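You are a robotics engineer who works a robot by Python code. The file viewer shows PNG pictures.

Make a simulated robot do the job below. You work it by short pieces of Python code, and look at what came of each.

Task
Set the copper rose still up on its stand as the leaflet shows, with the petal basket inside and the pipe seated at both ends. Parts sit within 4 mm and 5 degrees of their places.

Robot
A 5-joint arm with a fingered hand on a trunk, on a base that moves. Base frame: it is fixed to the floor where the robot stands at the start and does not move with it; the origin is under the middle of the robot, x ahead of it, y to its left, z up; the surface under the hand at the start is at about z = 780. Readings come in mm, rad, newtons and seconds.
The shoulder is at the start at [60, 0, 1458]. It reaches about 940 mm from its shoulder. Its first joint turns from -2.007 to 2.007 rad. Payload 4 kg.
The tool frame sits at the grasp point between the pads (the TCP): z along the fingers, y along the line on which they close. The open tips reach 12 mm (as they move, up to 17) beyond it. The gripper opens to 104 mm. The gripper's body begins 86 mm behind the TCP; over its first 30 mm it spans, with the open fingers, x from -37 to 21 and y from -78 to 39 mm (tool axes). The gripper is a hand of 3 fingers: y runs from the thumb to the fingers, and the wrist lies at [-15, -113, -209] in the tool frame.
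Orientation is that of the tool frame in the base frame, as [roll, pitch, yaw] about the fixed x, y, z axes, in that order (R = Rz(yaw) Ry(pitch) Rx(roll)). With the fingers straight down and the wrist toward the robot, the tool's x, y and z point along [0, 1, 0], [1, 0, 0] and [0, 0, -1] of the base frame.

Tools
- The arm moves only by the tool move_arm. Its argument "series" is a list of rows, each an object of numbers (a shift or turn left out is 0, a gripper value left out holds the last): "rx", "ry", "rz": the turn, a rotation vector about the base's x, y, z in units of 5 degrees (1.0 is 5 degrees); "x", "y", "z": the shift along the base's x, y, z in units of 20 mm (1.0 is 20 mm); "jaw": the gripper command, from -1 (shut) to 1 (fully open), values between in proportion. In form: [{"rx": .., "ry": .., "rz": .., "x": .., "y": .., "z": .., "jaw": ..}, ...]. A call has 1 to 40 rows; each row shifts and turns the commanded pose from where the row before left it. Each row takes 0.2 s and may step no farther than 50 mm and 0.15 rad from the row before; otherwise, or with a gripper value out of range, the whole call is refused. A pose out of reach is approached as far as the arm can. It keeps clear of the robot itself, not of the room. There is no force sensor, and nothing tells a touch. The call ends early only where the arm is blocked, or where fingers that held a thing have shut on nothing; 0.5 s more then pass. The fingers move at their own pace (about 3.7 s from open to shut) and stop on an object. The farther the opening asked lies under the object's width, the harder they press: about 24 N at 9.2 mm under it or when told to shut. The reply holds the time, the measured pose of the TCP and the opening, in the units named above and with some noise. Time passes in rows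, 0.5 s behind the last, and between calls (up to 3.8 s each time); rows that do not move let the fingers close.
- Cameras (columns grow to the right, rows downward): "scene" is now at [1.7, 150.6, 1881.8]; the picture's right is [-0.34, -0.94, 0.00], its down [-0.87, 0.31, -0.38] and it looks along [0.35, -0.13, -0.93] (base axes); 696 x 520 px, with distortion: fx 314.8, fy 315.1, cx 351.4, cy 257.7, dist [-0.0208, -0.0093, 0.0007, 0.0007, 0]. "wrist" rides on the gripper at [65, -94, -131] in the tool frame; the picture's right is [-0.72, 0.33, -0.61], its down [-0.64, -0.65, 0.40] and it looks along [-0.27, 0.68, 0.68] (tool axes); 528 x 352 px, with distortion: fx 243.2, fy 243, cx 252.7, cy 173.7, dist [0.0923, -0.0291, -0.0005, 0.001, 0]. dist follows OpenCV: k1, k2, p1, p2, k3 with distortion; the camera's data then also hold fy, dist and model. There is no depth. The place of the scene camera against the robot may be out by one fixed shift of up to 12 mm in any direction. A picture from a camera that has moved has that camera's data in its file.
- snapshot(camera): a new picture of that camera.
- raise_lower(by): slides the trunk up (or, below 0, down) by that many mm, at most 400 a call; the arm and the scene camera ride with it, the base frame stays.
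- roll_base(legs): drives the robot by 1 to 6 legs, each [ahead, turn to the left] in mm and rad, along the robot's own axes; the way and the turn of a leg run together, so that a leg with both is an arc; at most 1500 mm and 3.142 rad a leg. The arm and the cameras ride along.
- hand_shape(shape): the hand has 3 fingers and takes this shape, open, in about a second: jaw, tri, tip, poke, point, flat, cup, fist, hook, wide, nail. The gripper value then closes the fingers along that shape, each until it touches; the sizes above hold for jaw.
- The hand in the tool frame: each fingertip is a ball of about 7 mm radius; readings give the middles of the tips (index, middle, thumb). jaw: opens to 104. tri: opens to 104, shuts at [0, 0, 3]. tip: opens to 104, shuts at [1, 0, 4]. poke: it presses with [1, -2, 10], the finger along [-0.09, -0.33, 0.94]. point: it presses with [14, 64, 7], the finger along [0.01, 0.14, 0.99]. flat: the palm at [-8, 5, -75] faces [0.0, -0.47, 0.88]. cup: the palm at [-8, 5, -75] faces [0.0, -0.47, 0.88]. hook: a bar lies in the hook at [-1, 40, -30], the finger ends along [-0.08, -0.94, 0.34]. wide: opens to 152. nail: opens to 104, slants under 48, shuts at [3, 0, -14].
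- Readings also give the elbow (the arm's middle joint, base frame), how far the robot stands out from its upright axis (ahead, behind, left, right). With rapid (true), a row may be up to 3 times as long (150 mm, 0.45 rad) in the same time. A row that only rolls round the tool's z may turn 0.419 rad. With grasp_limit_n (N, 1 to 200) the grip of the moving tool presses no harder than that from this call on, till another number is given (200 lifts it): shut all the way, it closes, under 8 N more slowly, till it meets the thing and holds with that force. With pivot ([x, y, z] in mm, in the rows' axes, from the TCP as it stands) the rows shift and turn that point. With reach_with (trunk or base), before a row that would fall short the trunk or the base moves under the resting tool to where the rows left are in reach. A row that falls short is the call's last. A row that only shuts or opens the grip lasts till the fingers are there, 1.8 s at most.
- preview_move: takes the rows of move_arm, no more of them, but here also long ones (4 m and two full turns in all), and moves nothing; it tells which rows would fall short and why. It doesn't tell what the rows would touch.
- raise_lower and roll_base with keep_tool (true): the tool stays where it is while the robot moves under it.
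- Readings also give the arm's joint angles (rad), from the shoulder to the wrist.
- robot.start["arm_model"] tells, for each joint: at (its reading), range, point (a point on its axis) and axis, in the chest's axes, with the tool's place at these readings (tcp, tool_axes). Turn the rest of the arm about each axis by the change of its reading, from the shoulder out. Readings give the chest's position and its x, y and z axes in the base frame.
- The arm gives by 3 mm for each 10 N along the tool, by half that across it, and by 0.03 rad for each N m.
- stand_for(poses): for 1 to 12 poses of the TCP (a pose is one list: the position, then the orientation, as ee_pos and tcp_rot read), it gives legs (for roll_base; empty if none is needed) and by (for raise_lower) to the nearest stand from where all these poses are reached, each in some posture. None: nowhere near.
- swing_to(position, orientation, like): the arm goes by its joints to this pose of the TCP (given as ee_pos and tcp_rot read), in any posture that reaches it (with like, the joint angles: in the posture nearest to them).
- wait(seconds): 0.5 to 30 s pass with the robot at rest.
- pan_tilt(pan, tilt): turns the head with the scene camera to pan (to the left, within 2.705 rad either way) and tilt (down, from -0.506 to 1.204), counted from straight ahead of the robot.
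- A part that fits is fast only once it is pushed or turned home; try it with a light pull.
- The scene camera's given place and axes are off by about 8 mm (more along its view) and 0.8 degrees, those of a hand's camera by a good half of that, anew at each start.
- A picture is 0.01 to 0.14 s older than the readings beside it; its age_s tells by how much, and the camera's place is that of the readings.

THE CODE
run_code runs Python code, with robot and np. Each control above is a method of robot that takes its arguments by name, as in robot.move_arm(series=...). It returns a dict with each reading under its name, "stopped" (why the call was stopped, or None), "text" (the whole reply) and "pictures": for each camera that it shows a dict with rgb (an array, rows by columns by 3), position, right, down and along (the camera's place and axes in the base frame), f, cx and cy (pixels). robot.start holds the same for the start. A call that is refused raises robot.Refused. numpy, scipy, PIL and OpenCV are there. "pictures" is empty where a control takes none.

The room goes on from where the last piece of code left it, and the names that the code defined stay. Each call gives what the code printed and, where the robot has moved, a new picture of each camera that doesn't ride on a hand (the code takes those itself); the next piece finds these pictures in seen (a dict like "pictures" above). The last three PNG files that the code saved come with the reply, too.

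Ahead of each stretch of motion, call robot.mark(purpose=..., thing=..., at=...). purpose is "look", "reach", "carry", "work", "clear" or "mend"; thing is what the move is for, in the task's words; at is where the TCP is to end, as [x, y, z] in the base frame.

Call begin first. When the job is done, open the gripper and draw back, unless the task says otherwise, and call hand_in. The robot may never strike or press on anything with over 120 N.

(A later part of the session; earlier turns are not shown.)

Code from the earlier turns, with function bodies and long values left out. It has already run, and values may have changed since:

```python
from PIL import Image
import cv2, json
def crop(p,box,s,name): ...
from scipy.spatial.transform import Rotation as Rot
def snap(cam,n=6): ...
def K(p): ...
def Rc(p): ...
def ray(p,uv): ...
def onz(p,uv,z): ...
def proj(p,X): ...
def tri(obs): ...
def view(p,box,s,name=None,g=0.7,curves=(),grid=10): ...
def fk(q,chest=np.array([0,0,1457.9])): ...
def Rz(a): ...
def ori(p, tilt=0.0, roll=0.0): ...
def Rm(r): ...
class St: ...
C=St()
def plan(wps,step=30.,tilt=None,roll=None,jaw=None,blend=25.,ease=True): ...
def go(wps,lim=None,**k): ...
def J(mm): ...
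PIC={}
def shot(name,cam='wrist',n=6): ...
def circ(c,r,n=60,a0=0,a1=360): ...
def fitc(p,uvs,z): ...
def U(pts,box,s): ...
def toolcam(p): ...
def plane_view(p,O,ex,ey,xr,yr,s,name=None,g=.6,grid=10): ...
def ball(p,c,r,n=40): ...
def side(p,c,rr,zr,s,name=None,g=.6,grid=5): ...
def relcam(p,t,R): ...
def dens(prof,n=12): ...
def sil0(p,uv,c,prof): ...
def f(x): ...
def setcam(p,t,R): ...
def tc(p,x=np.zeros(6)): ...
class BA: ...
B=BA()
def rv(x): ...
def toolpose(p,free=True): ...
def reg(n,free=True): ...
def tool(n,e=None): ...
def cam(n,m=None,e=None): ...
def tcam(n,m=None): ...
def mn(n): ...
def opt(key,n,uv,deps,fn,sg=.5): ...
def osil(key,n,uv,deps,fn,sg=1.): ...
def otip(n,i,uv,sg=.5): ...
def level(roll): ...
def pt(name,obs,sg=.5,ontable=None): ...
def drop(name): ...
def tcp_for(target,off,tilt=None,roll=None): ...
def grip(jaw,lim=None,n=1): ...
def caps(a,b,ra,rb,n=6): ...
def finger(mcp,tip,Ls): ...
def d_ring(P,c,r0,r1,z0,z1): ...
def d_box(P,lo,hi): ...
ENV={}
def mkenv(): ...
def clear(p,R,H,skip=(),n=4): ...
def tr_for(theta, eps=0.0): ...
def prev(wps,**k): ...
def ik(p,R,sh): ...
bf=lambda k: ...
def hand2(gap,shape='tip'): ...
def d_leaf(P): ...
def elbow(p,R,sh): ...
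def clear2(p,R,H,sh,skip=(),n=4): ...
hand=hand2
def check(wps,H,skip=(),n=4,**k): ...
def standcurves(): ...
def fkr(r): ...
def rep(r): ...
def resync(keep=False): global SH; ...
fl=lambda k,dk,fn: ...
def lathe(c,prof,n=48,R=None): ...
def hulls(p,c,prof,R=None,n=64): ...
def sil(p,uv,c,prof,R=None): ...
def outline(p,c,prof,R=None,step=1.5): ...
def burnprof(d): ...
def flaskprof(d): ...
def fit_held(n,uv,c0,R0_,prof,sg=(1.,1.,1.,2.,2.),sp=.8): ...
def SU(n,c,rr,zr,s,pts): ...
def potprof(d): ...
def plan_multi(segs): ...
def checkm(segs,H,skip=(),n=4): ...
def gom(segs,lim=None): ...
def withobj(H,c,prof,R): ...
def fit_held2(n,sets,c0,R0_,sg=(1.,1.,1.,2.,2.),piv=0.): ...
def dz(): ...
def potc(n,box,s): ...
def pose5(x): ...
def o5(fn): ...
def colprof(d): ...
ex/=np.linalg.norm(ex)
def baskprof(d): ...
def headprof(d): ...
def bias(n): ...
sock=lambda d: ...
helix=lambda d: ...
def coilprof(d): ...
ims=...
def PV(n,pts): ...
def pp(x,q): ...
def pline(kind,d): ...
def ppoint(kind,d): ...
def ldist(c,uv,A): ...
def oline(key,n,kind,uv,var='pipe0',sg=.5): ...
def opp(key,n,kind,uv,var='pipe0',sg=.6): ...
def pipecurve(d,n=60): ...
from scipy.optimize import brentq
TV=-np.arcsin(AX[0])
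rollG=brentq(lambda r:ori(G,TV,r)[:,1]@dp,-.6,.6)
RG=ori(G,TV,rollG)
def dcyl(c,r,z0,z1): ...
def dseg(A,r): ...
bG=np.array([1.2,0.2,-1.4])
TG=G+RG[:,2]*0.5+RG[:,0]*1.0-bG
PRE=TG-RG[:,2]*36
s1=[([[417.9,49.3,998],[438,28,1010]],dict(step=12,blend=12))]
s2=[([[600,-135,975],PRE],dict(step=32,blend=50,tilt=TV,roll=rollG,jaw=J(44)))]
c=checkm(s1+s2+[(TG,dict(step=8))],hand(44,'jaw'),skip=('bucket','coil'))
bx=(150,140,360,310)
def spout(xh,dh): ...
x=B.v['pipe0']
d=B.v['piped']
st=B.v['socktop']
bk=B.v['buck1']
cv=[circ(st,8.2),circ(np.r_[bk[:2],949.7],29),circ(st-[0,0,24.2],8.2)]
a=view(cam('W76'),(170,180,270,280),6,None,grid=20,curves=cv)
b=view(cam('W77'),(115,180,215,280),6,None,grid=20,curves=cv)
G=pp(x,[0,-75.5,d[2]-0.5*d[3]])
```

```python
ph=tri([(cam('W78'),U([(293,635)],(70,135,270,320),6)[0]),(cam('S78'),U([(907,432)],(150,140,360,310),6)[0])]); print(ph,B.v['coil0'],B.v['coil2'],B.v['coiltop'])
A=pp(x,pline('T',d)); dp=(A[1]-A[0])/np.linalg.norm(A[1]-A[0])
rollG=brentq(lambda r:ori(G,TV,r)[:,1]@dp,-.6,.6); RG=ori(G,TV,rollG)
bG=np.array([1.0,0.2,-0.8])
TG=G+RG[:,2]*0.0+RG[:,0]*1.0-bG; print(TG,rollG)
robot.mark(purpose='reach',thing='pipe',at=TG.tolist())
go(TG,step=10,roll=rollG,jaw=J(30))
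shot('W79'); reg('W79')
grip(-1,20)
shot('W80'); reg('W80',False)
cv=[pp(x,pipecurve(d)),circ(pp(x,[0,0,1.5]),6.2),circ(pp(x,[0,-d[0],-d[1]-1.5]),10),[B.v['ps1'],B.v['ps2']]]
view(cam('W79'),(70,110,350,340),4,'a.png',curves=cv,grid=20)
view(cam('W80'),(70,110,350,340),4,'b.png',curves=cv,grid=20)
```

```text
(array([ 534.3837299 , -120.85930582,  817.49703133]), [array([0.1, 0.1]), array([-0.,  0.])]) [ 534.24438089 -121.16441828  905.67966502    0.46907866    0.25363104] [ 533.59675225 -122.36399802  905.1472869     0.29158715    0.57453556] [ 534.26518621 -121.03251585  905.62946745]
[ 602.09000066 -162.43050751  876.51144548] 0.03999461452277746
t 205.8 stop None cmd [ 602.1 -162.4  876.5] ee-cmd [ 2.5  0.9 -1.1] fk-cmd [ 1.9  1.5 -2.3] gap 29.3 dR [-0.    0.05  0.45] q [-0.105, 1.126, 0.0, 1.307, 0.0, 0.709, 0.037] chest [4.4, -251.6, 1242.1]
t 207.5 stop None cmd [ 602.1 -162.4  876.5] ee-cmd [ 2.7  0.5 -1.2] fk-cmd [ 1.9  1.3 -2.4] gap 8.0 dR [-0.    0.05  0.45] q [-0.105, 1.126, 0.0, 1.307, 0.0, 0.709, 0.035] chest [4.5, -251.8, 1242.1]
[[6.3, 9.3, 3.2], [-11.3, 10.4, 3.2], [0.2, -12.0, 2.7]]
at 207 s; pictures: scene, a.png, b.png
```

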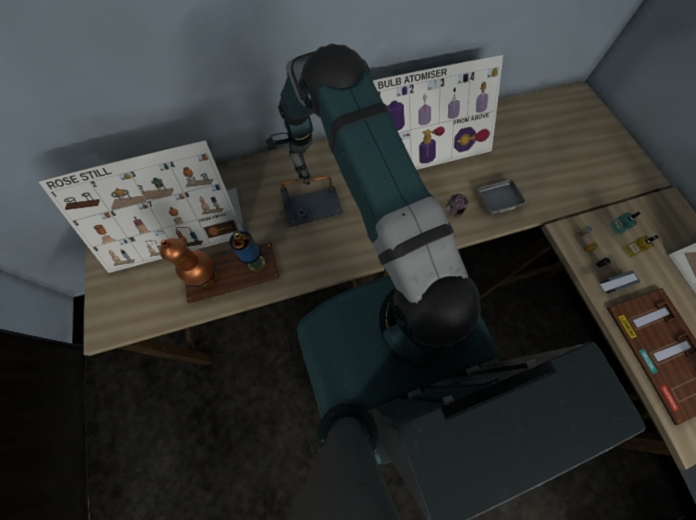

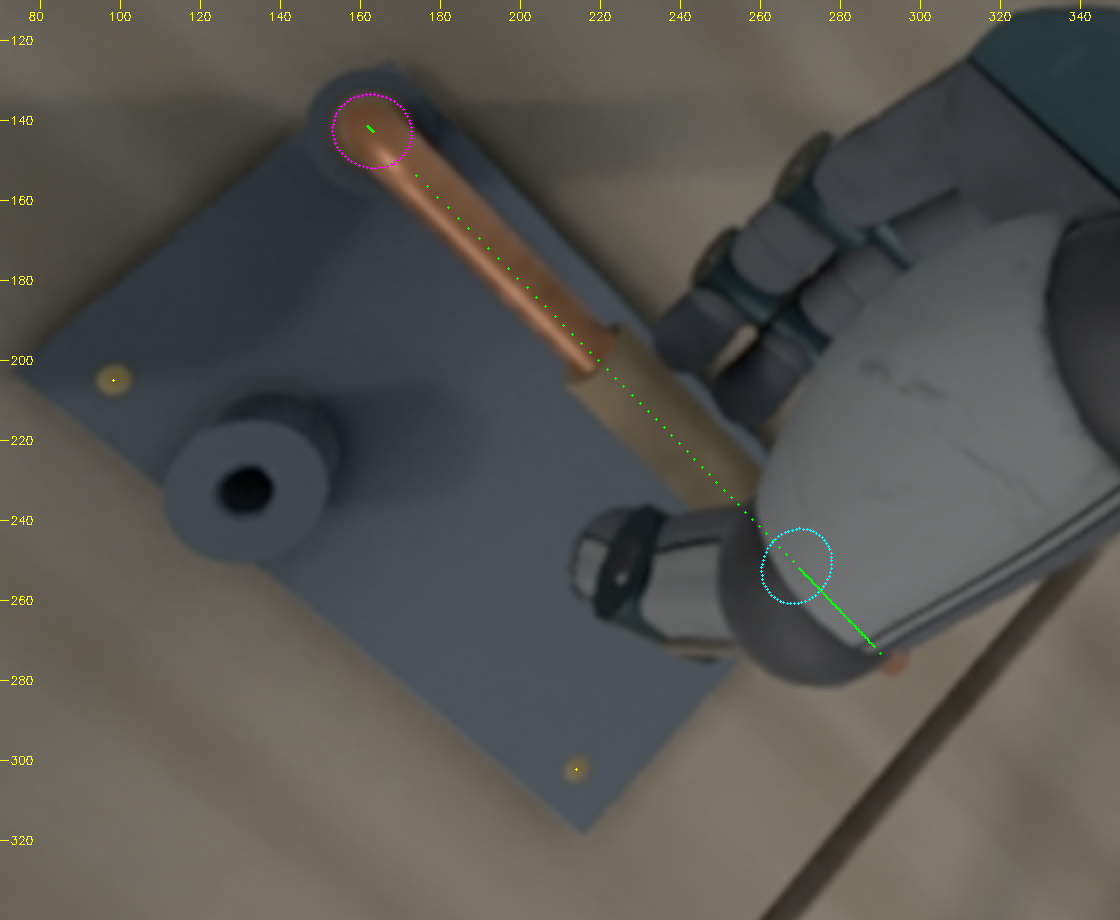

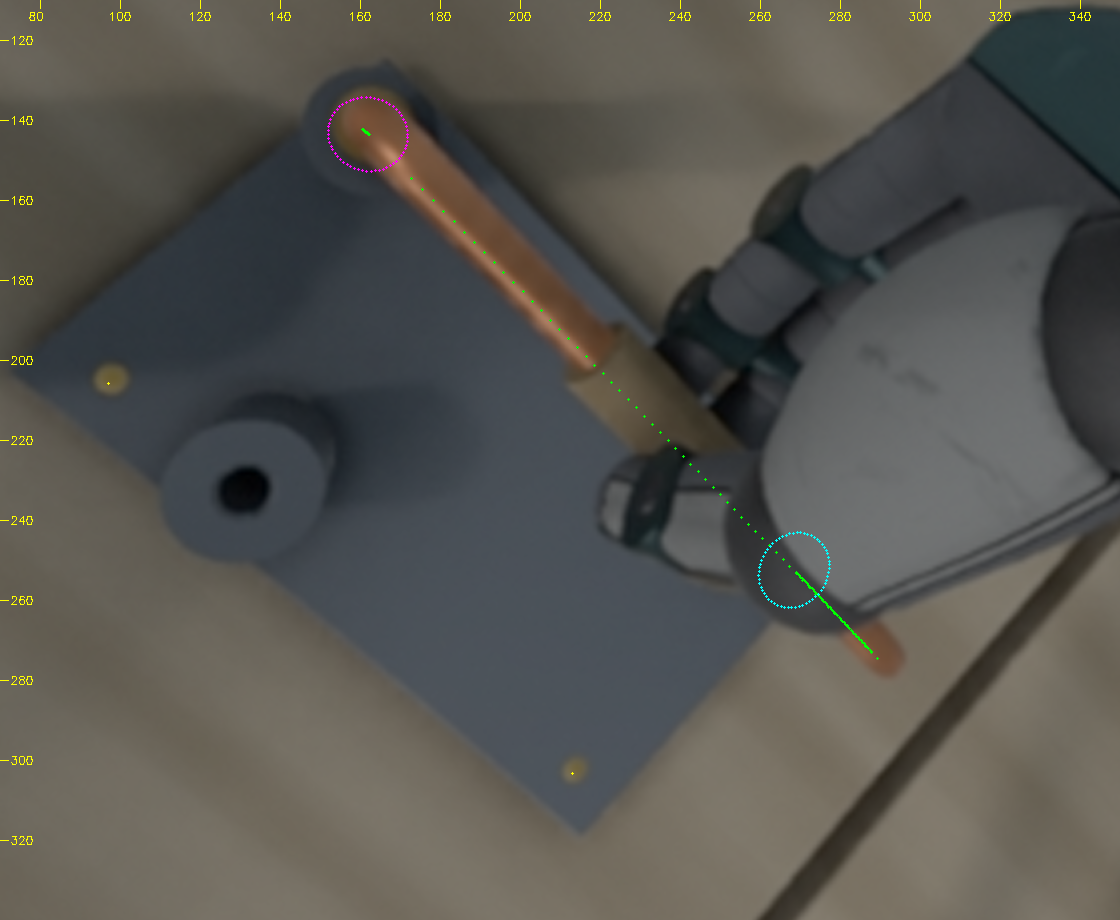

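```python
b0=B.v['buck0']; print(b0)
res=[]
for n in PIC:
    if n in B.v:
        c=cam(n); k=int(n[1:]) if n[1:].isdigit() else 0
        bb=b0 if k<=59 else B.v['buck1']
        if 60<=k<=62 or k>72: continue
        v=c['position']-(bb[:3]+[0,0,10]); ang=np.degrees(np.arctan2(np.hypot(*v[:2]),v[2])); uv=proj(c,bb[:3]+[0,0,60])
        W_,H_=(528,352) if n[0]=='W' else (696,520)
        if ang<32 and 0<uv[0]<W_ and 0<uv[1]<H_: res.append((round(ang),n,round(np.linalg.norm(v)),uv.round(),bb))
res.sort(key=lambda a:a[0]); print([r[:4] for r in res])
ims=[]
for ang,n,dist,uv,bb in res[:8]:
    h=int(50*(243 if n[0]=='W' else 315)/dist)+2; s=400/(2*h)
    im=view(cam(n),(int(uv[0])-h,int(uv[1])-h,int(uv[0])+h,int(uv[1])+h),s,None,g=.4,grid=0,curves=[circ(bb[:3]+[0,0,6.5],26.4),circ(bb[:3]+[0,0,14.4],26.4),[bb[:3]+[0,0,6.5],bb[:3]+[0,0,14.4]]])
    im=cv2.resize(im,(400,400)); cv2.putText(im,n,(5,20),0,.6,(255,255,0),1); ims.append(im)
while len(ims)<8: ims.append(np.zeros((400,400,3),np.uint8))
Image.fromarray(np.vstack([np.hstack(ims[:4]),np.hstack(ims[4:])])).save('a.png')
O=B.v['leafbr']; ex=(B.v['leafbr']-B.v['leafbl']); ex/=np.linalg.norm(ex); ey=B.v['leafbr']-B.v['leaftr']; ey-=ex*(ey@ex); ey/=np.linalg.norm(ey)
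ims=[plane_view(cam(n),O,ex,ey,(-200,-95),(-100,-5),7,None,.7,100) for n in ['W77','W73']]
Image.fromarray(np.hstack(ims)).save('b.png')
```

```text
[568.63902769  -8.02860315]
Traceback (most recent call last):
  File "code92", line 8, in <module>
    v=c['position']-(bb[:3]+[0,0,10]); ang=np.degrees(np.arctan2(np.hypot(*v[:2]),v[2])); uv=proj(c,bb[:3]+[0,0,60])
                     ~~~~~~^~~~~~~~~
ValueError: operands could not be broadcast together with shapes (2,) (3,)
at 207 s; pictures: none, as the robot has not moved
```

```python
b0=np.r_[B.v['buck0'],780.6]
res=[]
for n in PIC:
    if n in B.v:
        c=cam(n); k=int(n[1:]) if n[1:].isdigit() else 0
        bb=b0 if k<=60 else B.v['buck1']
        if 61<=k<=62 or k>72: continue
        v=c['position']-(bb[:3]+[0,0,10]); ang=np.degrees(np.arctan2(np.hypot(*v[:2]),v[2])); uv=proj(c,bb[:3]+[0,0,60])
        W_,H_=(528,352) if n[0]=='W' else (696,520)
        if ang<36 and 0<uv[0]<W_ and 0<uv[1]<H_: res.append((round(ang),n,round(np.linalg.norm(v)),uv.round(),bb))
res.sort(key=lambda a:a[0]); print([r[:4] for r in res])
ims=[]
for ang,n,dist,uv,bb in res[:8]:
    h=int(60*(243 if n[0]=='W' else 315)/dist)+2; s=400/(2*h)
    im=view(cam(n),(int(uv[0])-h,int(uv[1])-h,int(uv[0])+h,int(uv[1])+h),s,None,g=.4,grid=0,curves=[circ(bb[:3]+[0,0,6.5],26.4),circ(bb[:3]+[0,0,14.4],26.4),[bb[:3]+[0,0,6.5],bb[:3]+[0,0,14.4]]])
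    im=cv2.resize(im,(400,400)); cv2.putText(im,n,(5,20),0,.6,(255,255,0),1); ims.append(im)
while len(ims)<8: ims.append(np.zeros((400,400,3),np.uint8))
Image.fromarray(np.vstack([np.hstack(ims[:4]),np.hstack(ims[4:])])).save('a.png')
O=B.v['leafbr']; ex=(B.v['leafbr']-B.v['leafbl']); ex/=np.linalg.norm(ex); ey=B.v['leafbr']-B.v['leaftr']; ey-=ex*(ey@ex); ey/=np.linalg.norm(ey)
ims=[plane_view(cam(n),O,ex,ey,(-200,-95),(-100,-5),7,None,.7,100) for n in ['W77','W73']]
Image.fromarray(np.hstack(ims)).save('b.png')
```

```text
[(20, 'W2', 319, array([176., 279.])), (21, 'W72', 314, array([176., 251.])), (25, 'W59', 261, array([206., 241.])), (26, 'W64', 261, array([207., 239.])), (28, 'S11', 1239, array([277., 240.])), (28, 'W54', 177, array([243., 172.])), (29, 'S0', 1246, array([337., 221.])), (29, 'S3', 1246, array([337., 221.])), (30, 'W60', 226, array([233., 227.])), (30, 'W63', 225, array([232., 228.])), (30, 'S72', 907, array([242., 243.])), (34, 'S27', 1055, array([262., 209.])), (34, 'S43', 1055, array([262., 209.])), (34, 'W52', 462, array([390., 246.])), (35, 'W47', 479, array([435., 268.]))]
at 207 s; pictures: a.png, b.png
```

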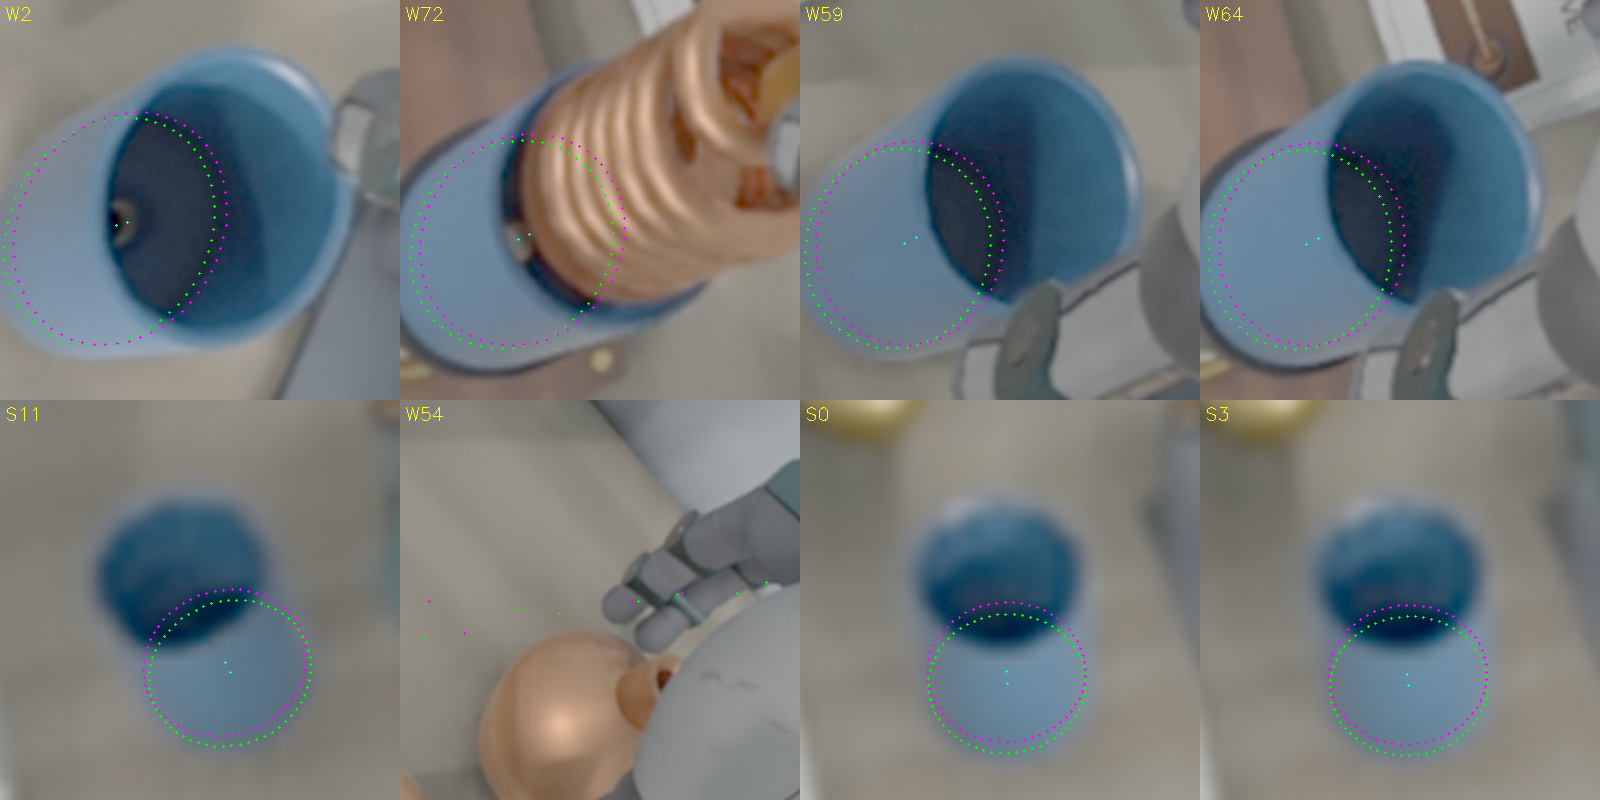

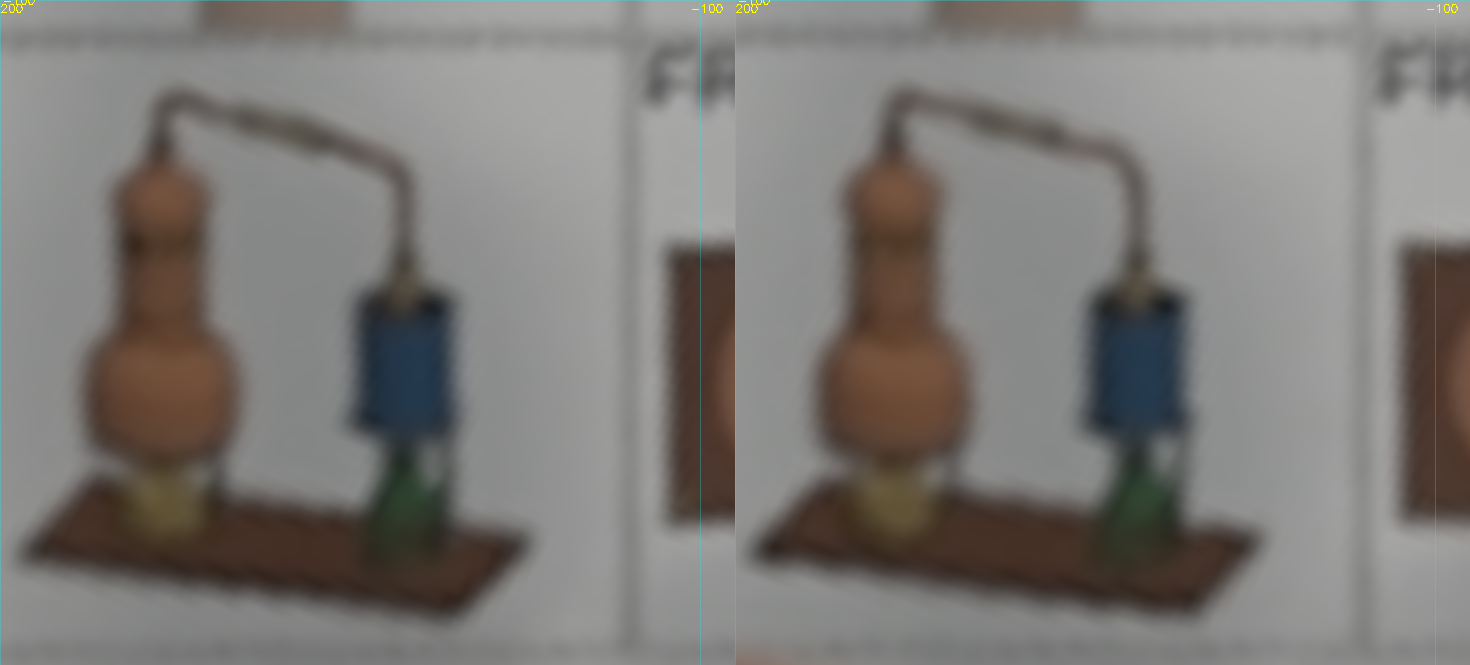

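```python
robot.mark(purpose='carry',thing='pipe',at=[417.5,125.5,1046])
go(TG+[0,0,30],step=5); print(C.last['fingertips'])
shot('W81'); reg('W81'); shot('S81','scene',10); reg('S81')
bx=(70,110,350,340)
for k,q in dict(ps1=(114,380),ps2=(576,770)).items(): pt(k,dict(W79=U([q],bx,4)[0]),.3)
for k,q in dict(ps1=(111,379),ps2=(574,769)).items(): pt(k,dict(W80=U([q],bx,4)[0]),.3)
x1=x+[0,0,30,0,0,0]
cv=[pp(x1,pipecurve(d)),circ(pp(x1,[0,0,1.5]),6.2),[B.v['ps1'],B.v['ps2']]]
view(cam('W81'),bx,4,'a.png',curves=cv,grid=20)
view(cam('S81'),(265,150,350,230),12,'b.png',grid=10,curves=[pp(x1,pipecurve(d,20)),[B.v[k] for k in ['ps1','ps2']],pp(x1,[[0,0,-10],[0,-150,-d[1]-10],[0,0,-15],[0,-150,-d[1]-15]])])
```

```text
t 209.4 stop None cmd [ 602.1 -162.4  906.5] ee-cmd [ 2.5  1.  -1.3] fk-cmd [ 2.7  1.9 -1.9] gap 7.5 dR [ 0.06 -0.06 -0.13] q [-0.105, 1.059, 0.0, 1.339, 0.0, 0.742, 0.044] chest [4.5, -251.6, 1242.1]
[[6.3, 9.3, 3.2], [-11.3, 10.4, 3.2], [0.5, -12.8, 3.0]]
at 209 s; pictures: scene, a.png, b.png
```

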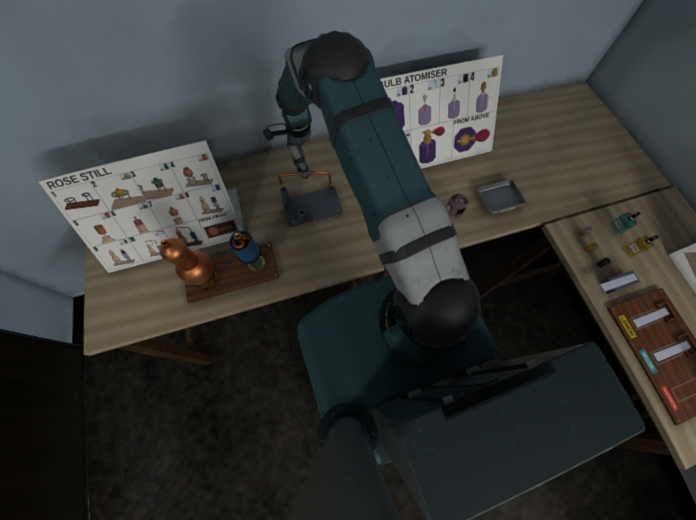

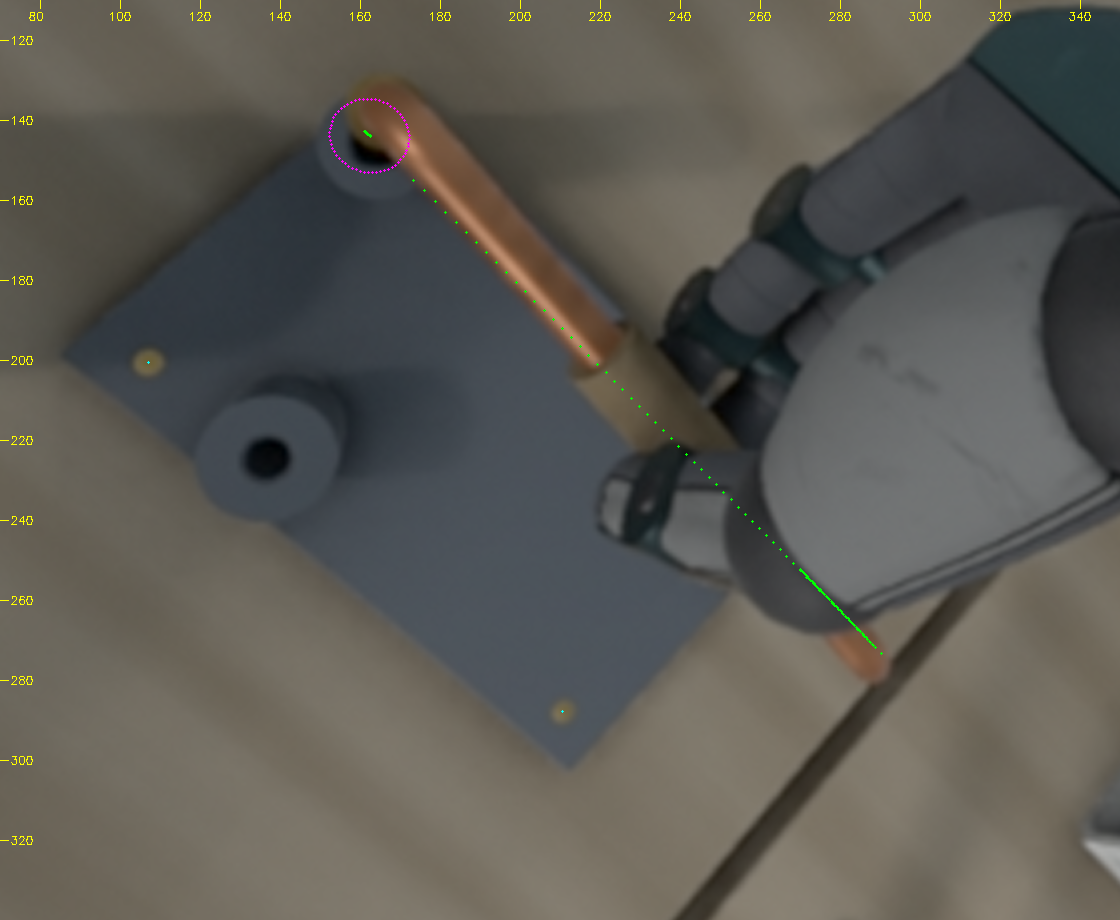

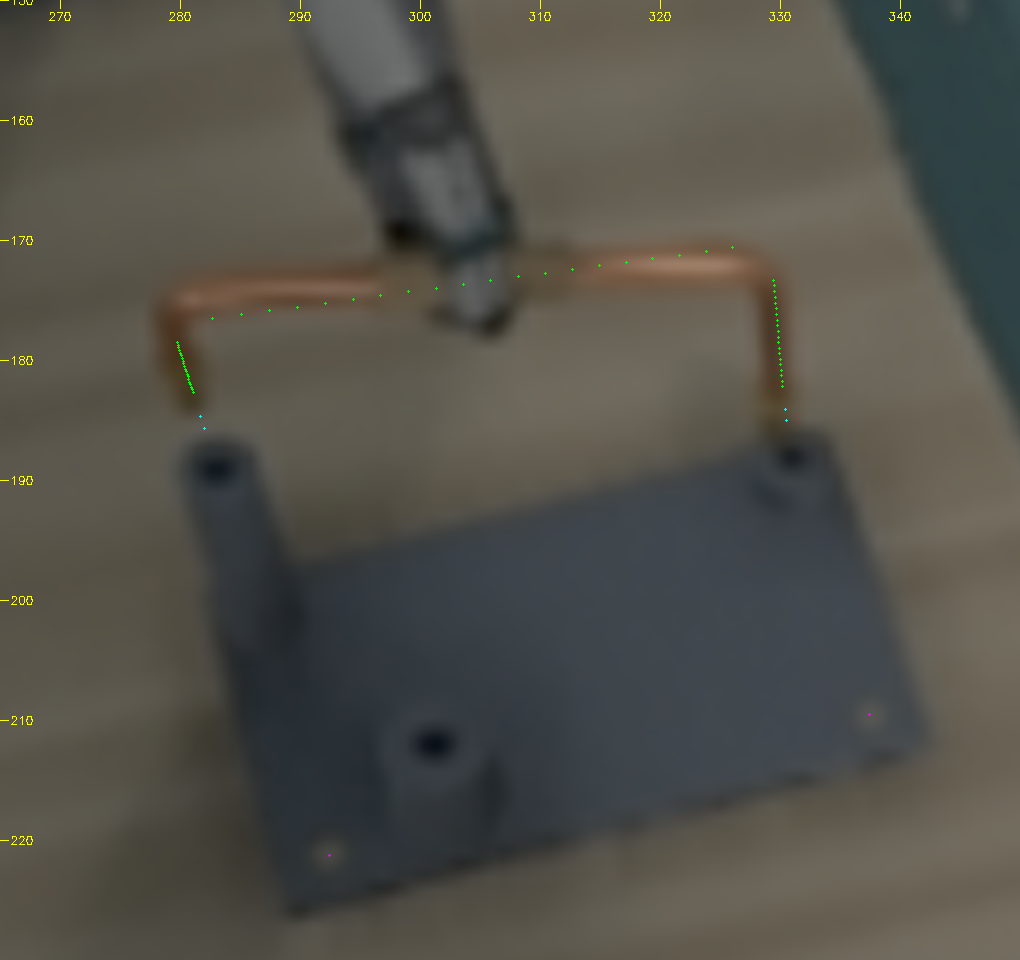

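```python
bxa=(140,120,250,230); bxb=(260,250,310,300)
for n,f in (('W79','a.png'),('W81','b.png')):
    a=view(cam(n),bxa,9,None,grid=10); b=view(cam(n),bxb,9,None,grid=10)
    im=np.zeros((990,990+450,3),np.uint8); im[:,:990]=a; im[:450,990:]=b
    Image.fromarray(im).save(f)
view(cam('S78'),(265,150,350,230),12,'c.png',grid=10)
```

```text
at 209 s; pictures: a.png, b.png, c.png
```

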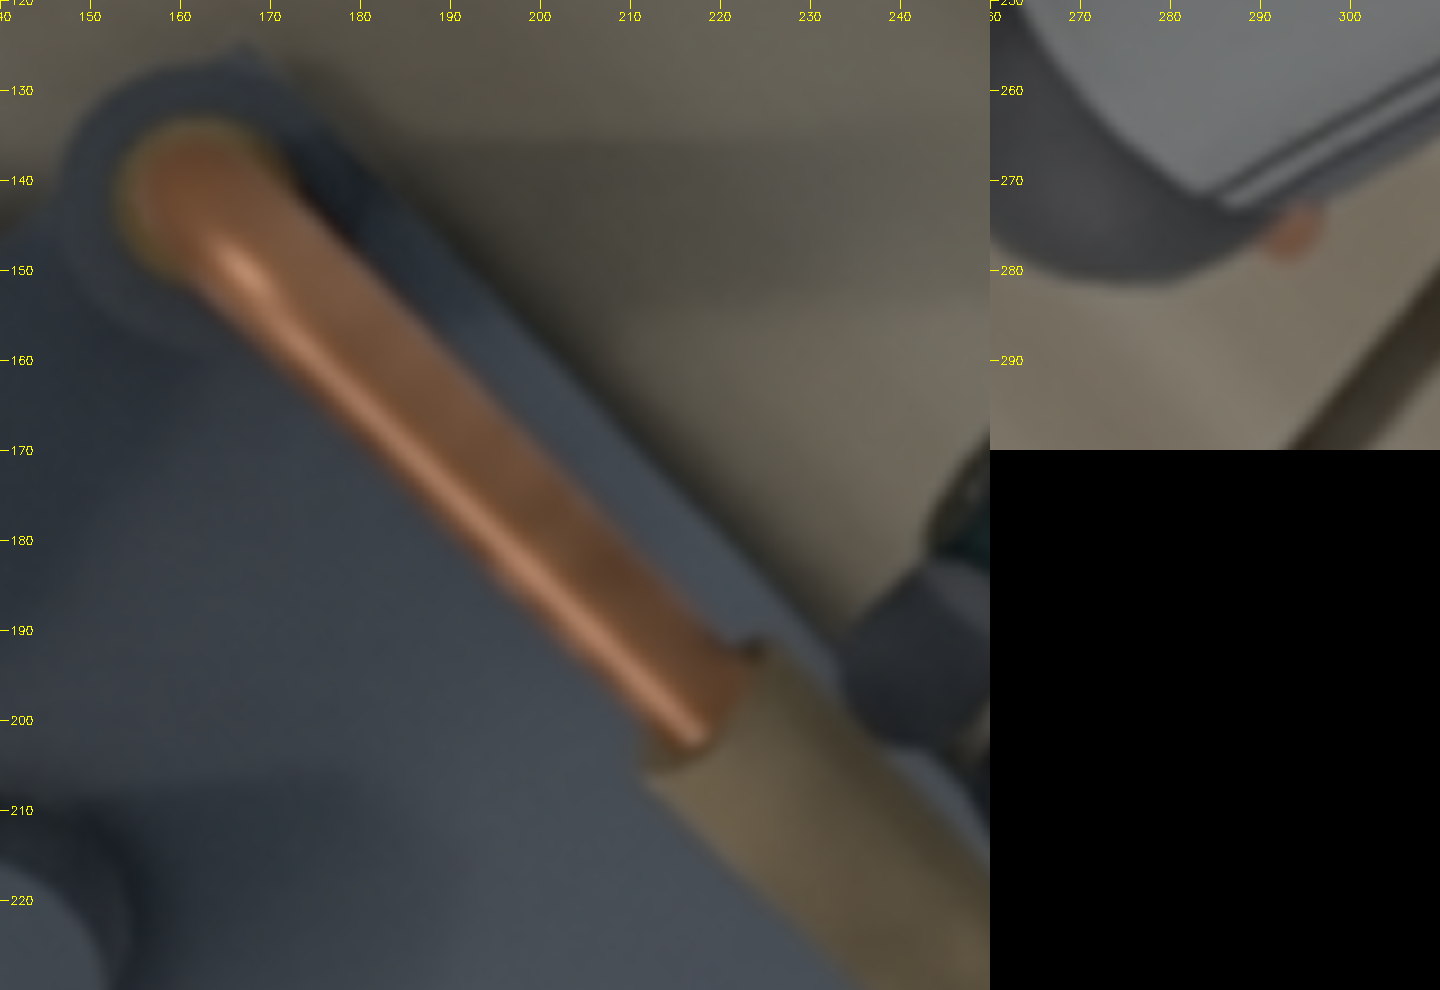

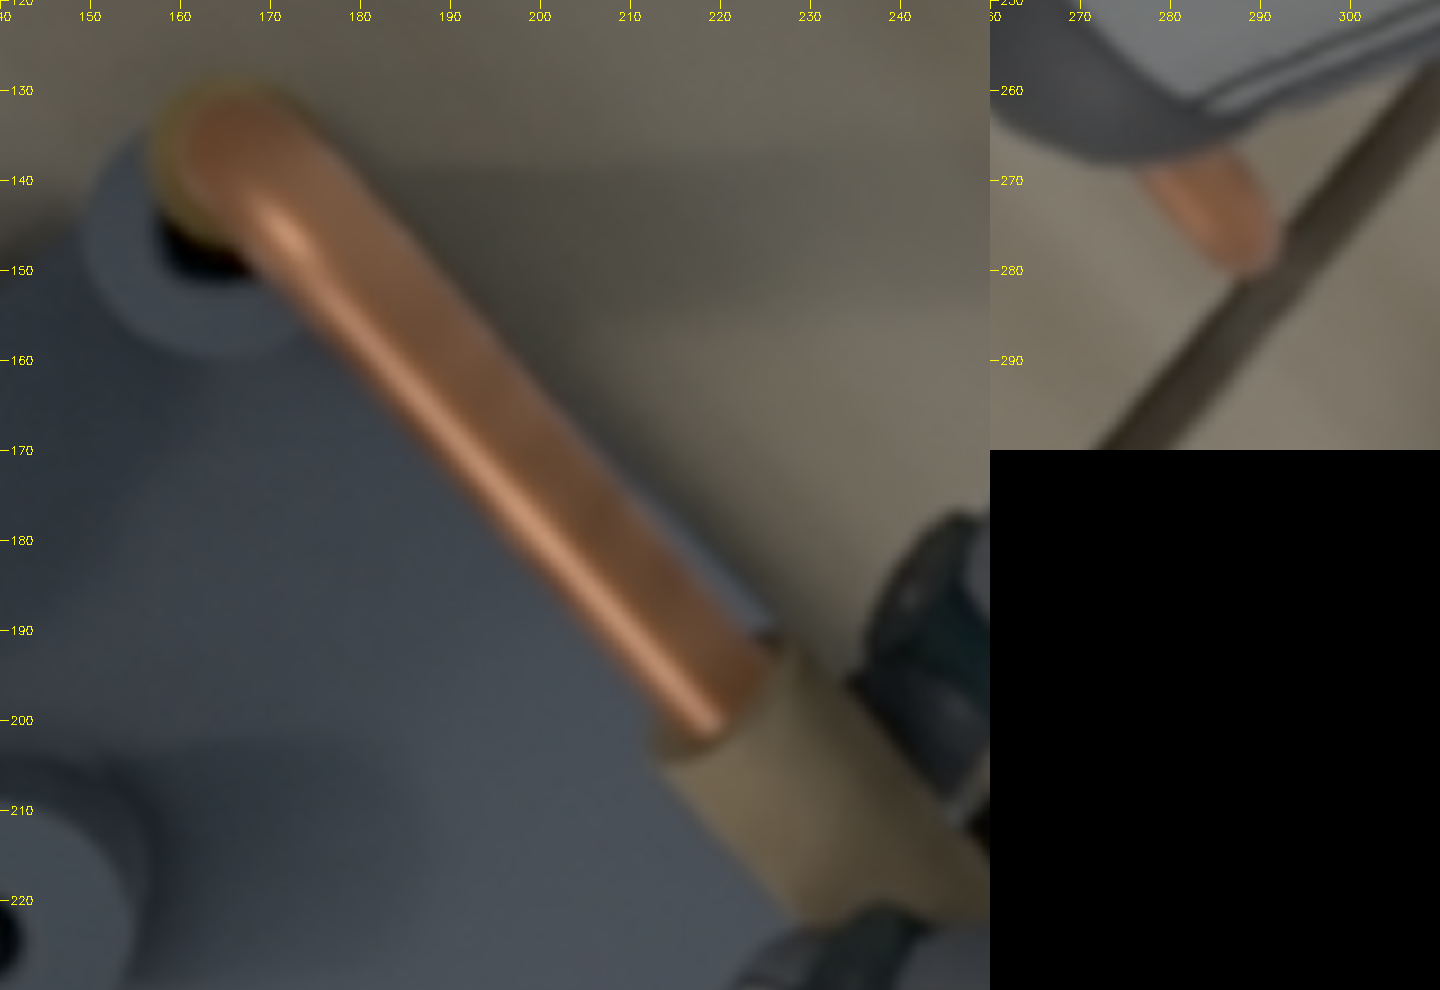

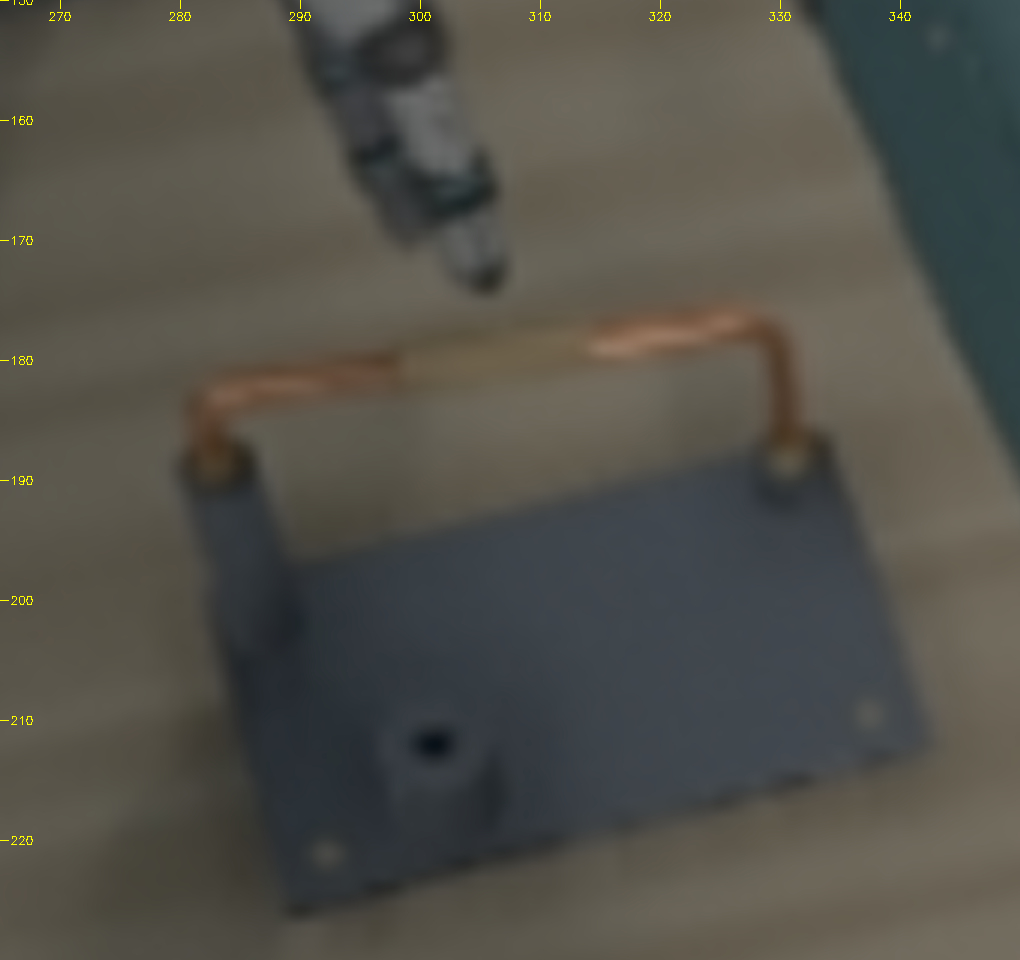

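```python
def redline(n,A,ts,w=4.5,along=1.5):
    c=cam(n); f=c['fl']; red=(f[...,0]-1.12*f[...,1]).astype(np.float32); out=[]
    from scipy.ndimage import map_coordinates as mc
    for t in ts:
        q=proj(c,np.array([A[0]+t*(A[1]-A[0]),A[0]+(t+.01)*(A[1]-A[0])])); u=q[1]-q[0]; u/=np.linalg.norm(u); nn=np.array([-u[1],u[0]]); p0=q[0]
        for it in range(3):
            s=np.linspace(-w,w,61); pr=np.mean([mc(red,(p0+a*u+s[:,None]*nn).T[::-1],order=1) for a in np.linspace(-along,along,5)],0)
            pr=pr-np.linspace(pr[:5].mean(),pr[-5:].mean(),61); ww=np.clip(pr,.2*pr.max(),.6*pr.max())-.2*pr.max(); p0=p0+nn*(ww@s/ww.sum())
        out.append(p0)
    return np.array(out)
B.var('apexR',np.array([-147.,0])); B.add(('apexR','p'),['apexR','piped'],lambda a,d:(a-[-147,d[2]-75*d[3]-3.5])/[3,1.5])
def oapex(key,n,uv,var): opt(key+'apex',n,np.array(uv,float),[var,'apexR'],lambda x,a:pp(x,[0,a[0],a[1]]),.4)
def ocol(key,n,uv,var): opt(key+'ct',n,np.array(uv,float),[var],lambda x:pp(x,[0,0,1.5]),.3)
ocol('pipe0','W79',U([(200,200)],bxa,9)[0],'pipe0'); oline('pipe0','W79','T',U([(330,335),(600,597)],bxa,9),sg=.3); opp('pipe0','W79','sL',U([(703,704)],bxa,9)[0],sg=.4); oapex('pipe0','W79',U([(301,229)],bxb,9)[0],'pipe0')
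B.var('pipe1',x+[4,0,28,-1.5,0,-3])
def inhand_obs(var,n):
    ocol(var,n,U([(235,163)],bxa,9)[0],var); oline(var,n,'T',U([(360,303),(620,585)],bxa,9),var,sg=.3); opp(var,n,'sL',U([(720,694)],bxa,9)[0],var,sg=.4); oapex(var,n,U([(256,248)],bxb,9)[0],var)
inhand_obs('pipe1','W81')
bx=(70,110,350,340)
for k,q in dict(ps1=(148,362),ps2=(562,712)).items(): pt(k,dict(W81=U([q],bx,4)[0]),.3)
bs=(265,150,350,230)
for k,q in dict(ps1=(329,854),ps2=(871,716)).items(): pt(k,dict(S81=U([q],bs,12)[0]),.2)
for k,q in dict(ps1=(328,853),ps2=(869,714)).items(): pt(k,dict(S78=U([q],bs,12)[0]),.2)
pt('posth',dict(W78=U([(293,635)],(70,135,270,320),6)[0],W79=U([(246,490)],bx,4)[0],W81=U([(268,458)],bx,4)[0],S81=U([(435,744)],bs,12)[0],S78=U([(434,744)],bs,12)[0]),.25)
B.solve()
for it in range(2):
    for var,n in (('pipe0','S78'),('pipe1','S81')):
        X=B.v[var]; d=B.v['piped']
        uvT=redline(n,pp(X,pline('T',d)),[.06,.14,.22,.78,.86,.93]); uvR=redline(n,pp(X,pline('R',d)),[.45,.8])
        if it: print(n,((np.vstack([uvT,uvR])-bs[:2])*12).round().tolist())
        oline(var,n,'T',uvT,var,.2); oline(var,n,'R',uvR,var,.2)
    B.solve()
print(B.v['pipe0'].round(2),B.v['pipe1'].round(2),B.v['piped'].round(2),B.v['apexR'])
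x1=B.v['pipe1']; d=B.v['piped']
print([(n,bias(n).round(1)) for n in ['W79','W80','W81']])
view(cam('S81'),bs,12,'b.png',grid=10,curves=[pp(x1,pipecurve(d,20)),[B.v[k] for k in ['ps1','ps2']],pp(x1,[[0,0,-10],[0,-150,-d[1]-10],[0,0,-15],[0,-150,-d[1]-15]]),pp(B.v['pipe0'],[[0,0,-1.5],[0,-150,-d[1]-1.5]])])
```

```text
S78 [[266.0, 387.0], [308.0, 380.0], [349.0, 375.0], [632.0, 337.0], [672.0, 331.0], [706.0, 326.0], [786.0, 406.0], [783.0, 370.0]]
S81 [[239.0, 291.0], [282.0, 288.0], [326.0, 286.0], [621.0, 269.0], [662.0, 267.0], [697.0, 265.0], [775.0, 355.0], [774.0, 316.0]]
[605.03 -87.58 860.3    0.08  -0.    -1.21] [609.83 -86.59 894.32   2.28  -0.16  -4.51] [150.04  55.9   15.38   0.16  24.49] [-148.17409989   -0.0429821 ]
[('W79', array([ 1.7,  0.4, -1. ])), ('W80', array([ 2.2,  0.4, -1.1])), ('W81', array([ 2.4,  1. , -0.8]))]
at 209 s; pictures: b.png
```

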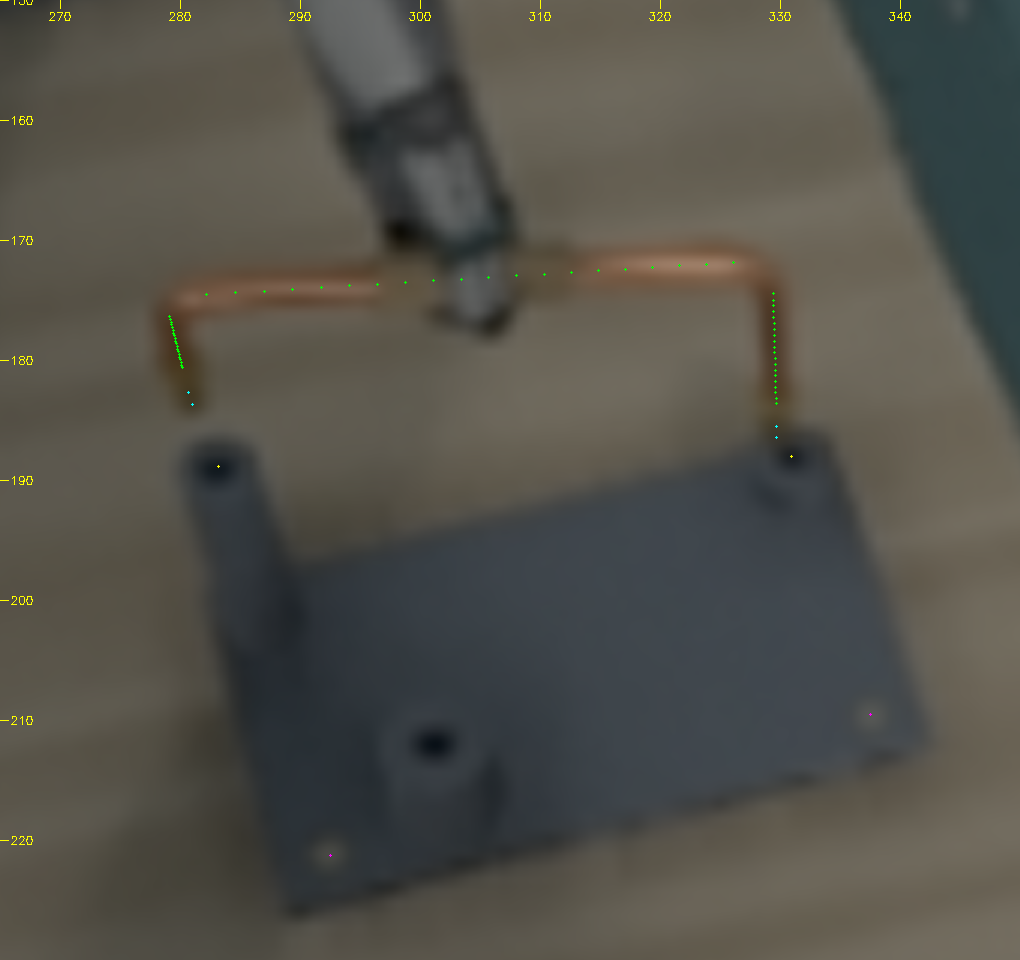

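```python
from scipy.optimize import least_squares
TL=12.5
def inhand(var,n):
    tp,tR=tool(n); X=B.v[var]; return tR.T@(X[:3]-tp), tR.T@rv(X[3:6])
cP,RP=inhand('pipe1','W81')
def tipsP(d): return np.array([[0,0,-TL],[0,-d[0],-d[1]-TL]])
def solve_place(cP,RP,dR=np.eye(3),lead=0.):
    d=B.v['piped']; HL=spout(B.v['head1'],B.v['headd']); HR=B.v['socktop'].copy(); HR[2]=HL[2]-d[1]-lead
    T=cP+tipsP(d)@RP.T
    def f(v): 
        R=dR@ori(v[:3],v[3],v[4]); return (v[:3]+T@R.T-np.array([HL,HR])).ravel()
    s=least_squares(f,[419,125,1055,TV,.65]); R=dR@ori(s.x[:3],*s.x[3:])
    print('tcp,tilt,roll',s.x.round(3),'res',s.fun.round(2),'pipe rot',np.degrees(Rot.from_matrix(R@RP).as_rotvec()).round(2)); return s.x
solve_place(cP,RP,lead=2); v=solve_place(cP,RP)
bP=np.array([2.0,0.7,-1.0])
HOV=v[:3]-bP+[0,0,9]
H=hand(10,'jaw'); Pq=np.vstack([pipecurve(d,30),np.linspace([0,0,0],[0,0,-TL+4],4),np.linspace([0,-150,-d[1]],[0,-150,-d[1]-TL+4],4)]); H['obj']=np.c_[cP+Pq@RP.T,np.full(len(Pq),4.)]
ENV.pop('pipe',None); ENV['coil']=dcyl((417.6,49.7),8.3,940,976)
sg=[([[585,-150,1010],[470,20,1092],HOV+[0,0,22],HOV],dict(step=24,blend=50,tilt=v[3],roll=v[4]))]
m=checkm(sg,H,n=7); print(HOV)
```

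```text
tcp,tilt,roll [ 421.079  124.764 1054.677   -0.687    0.585] res [-0.01 -0.47 -0.18  0.01  0.47  0.18] pipe rot [ 0.64  1.72 -0.38]
tcp,tilt,roll [ 421.77   125.401 1055.642   -0.704    0.58 ] res [-0.   -0.14 -0.05  0.    0.14  0.05] pipe rot [-0.02  2.45 -0.13]
joints [0.59 1.35 0.75] [1.04 1.63 1.03] rows 24
    (7.0, 'obj', 'coil', [420.0, 125.0, 1066.0])
    (9.8, 'obj', 'head', [420.0, 125.0, 1066.0])
    (21.6, 'obj', 'postR', [601.0, -162.0, 910.0])
    (27.3, 'obj', 'postL', [601.0, -162.0, 910.0])
    (40.3, 'obj', 'bucket', [420.0, 125.0, 1066.0])
    (44.6, 'obj', 'table', [601.0, -162.0, 910.0])
    (49.8, 'obj', 'col', [420.0, 125.0, 1066.0])
[ 419.77037551  124.70093116 1065.64244759]
at 209 s; pictures: none, as the robot has not moved
```

```python
v=solve_place(cP,RP,lead=1); HOV=v[:3]-bP+[0,0,10]
robot.mark(purpose='carry',thing='pipe',at=(v[:3]-bP-[0,0,10]).tolist())
sg=[([[585,-150,1010],[470,20,1092],HOV+[0,0,22],HOV],dict(step=24,blend=50,tilt=v[3],roll=v[4]))]
gom(sg); print(C.last['fingertips'])
shot('W82'); reg('W82'); shot('S82','scene',10); reg('S82')
def predpose(n,cP,RP):
    tp,tR=tool(n); return np.r_[tp+tR@cP,np.degrees(Rot.from_matrix(tR@RP).as_rotvec())]
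x2=predpose('W82',cP,RP); print(x2.round(2), pp(x2,tipsP(d)).round(1))
HL=spout(B.v['head1'],B.v['headd']); HR=B.v['socktop']
def cvs(X,n=40): return [pp(X,pipecurve(B.v['piped'],n)),np.vstack([circ(HL,8.2)[::3],circ(HR,8.2)[::3]]),pp(X,tipsP(B.v['piped'])),[B.v[k] for k in ['ps1','ps2','sA','sB','sC','sD','posth']]]
view(cam('W82'),(70,70,350,320),4,'a.png',curves=cvs(x2),grid=20)
view(cam('S82'),(140,190,290,310),9,'b.png',curves=cvs(x2,15),grid=10)
```

```text
tcp,tilt,roll [ 421.424  125.082 1055.162   -0.695    0.582] res [-0.01 -0.3  -0.11  0.01  0.3   0.11] pipe rot [ 0.31  2.09 -0.26]
t 214.7 stop None cmd [ 419.4  124.4 1066.2] ee-cmd [ 2.   0.4 -2.6] fk-cmd [ 1.3  1.1 -2.4] gap 7.8 dR [ 0.29 -0.26  0.04] q [-0.721, 0.682, 0.0, 1.536, 0.0, 0.969, 0.581] chest [4.5, -251.4, 1242.1]
[[6.3, 9.3, 3.2], [-12.1, 10.0, 2.5], [0.5, -12.8, 3.0]]
[ 420.03  199.34 1051.16    0.5     1.87   -0.14] [[ 419.6  199.5 1038.7]
 [ 417.4   49.9  981.5]]
at 215 s; pictures: scene, a.png, b.png
```

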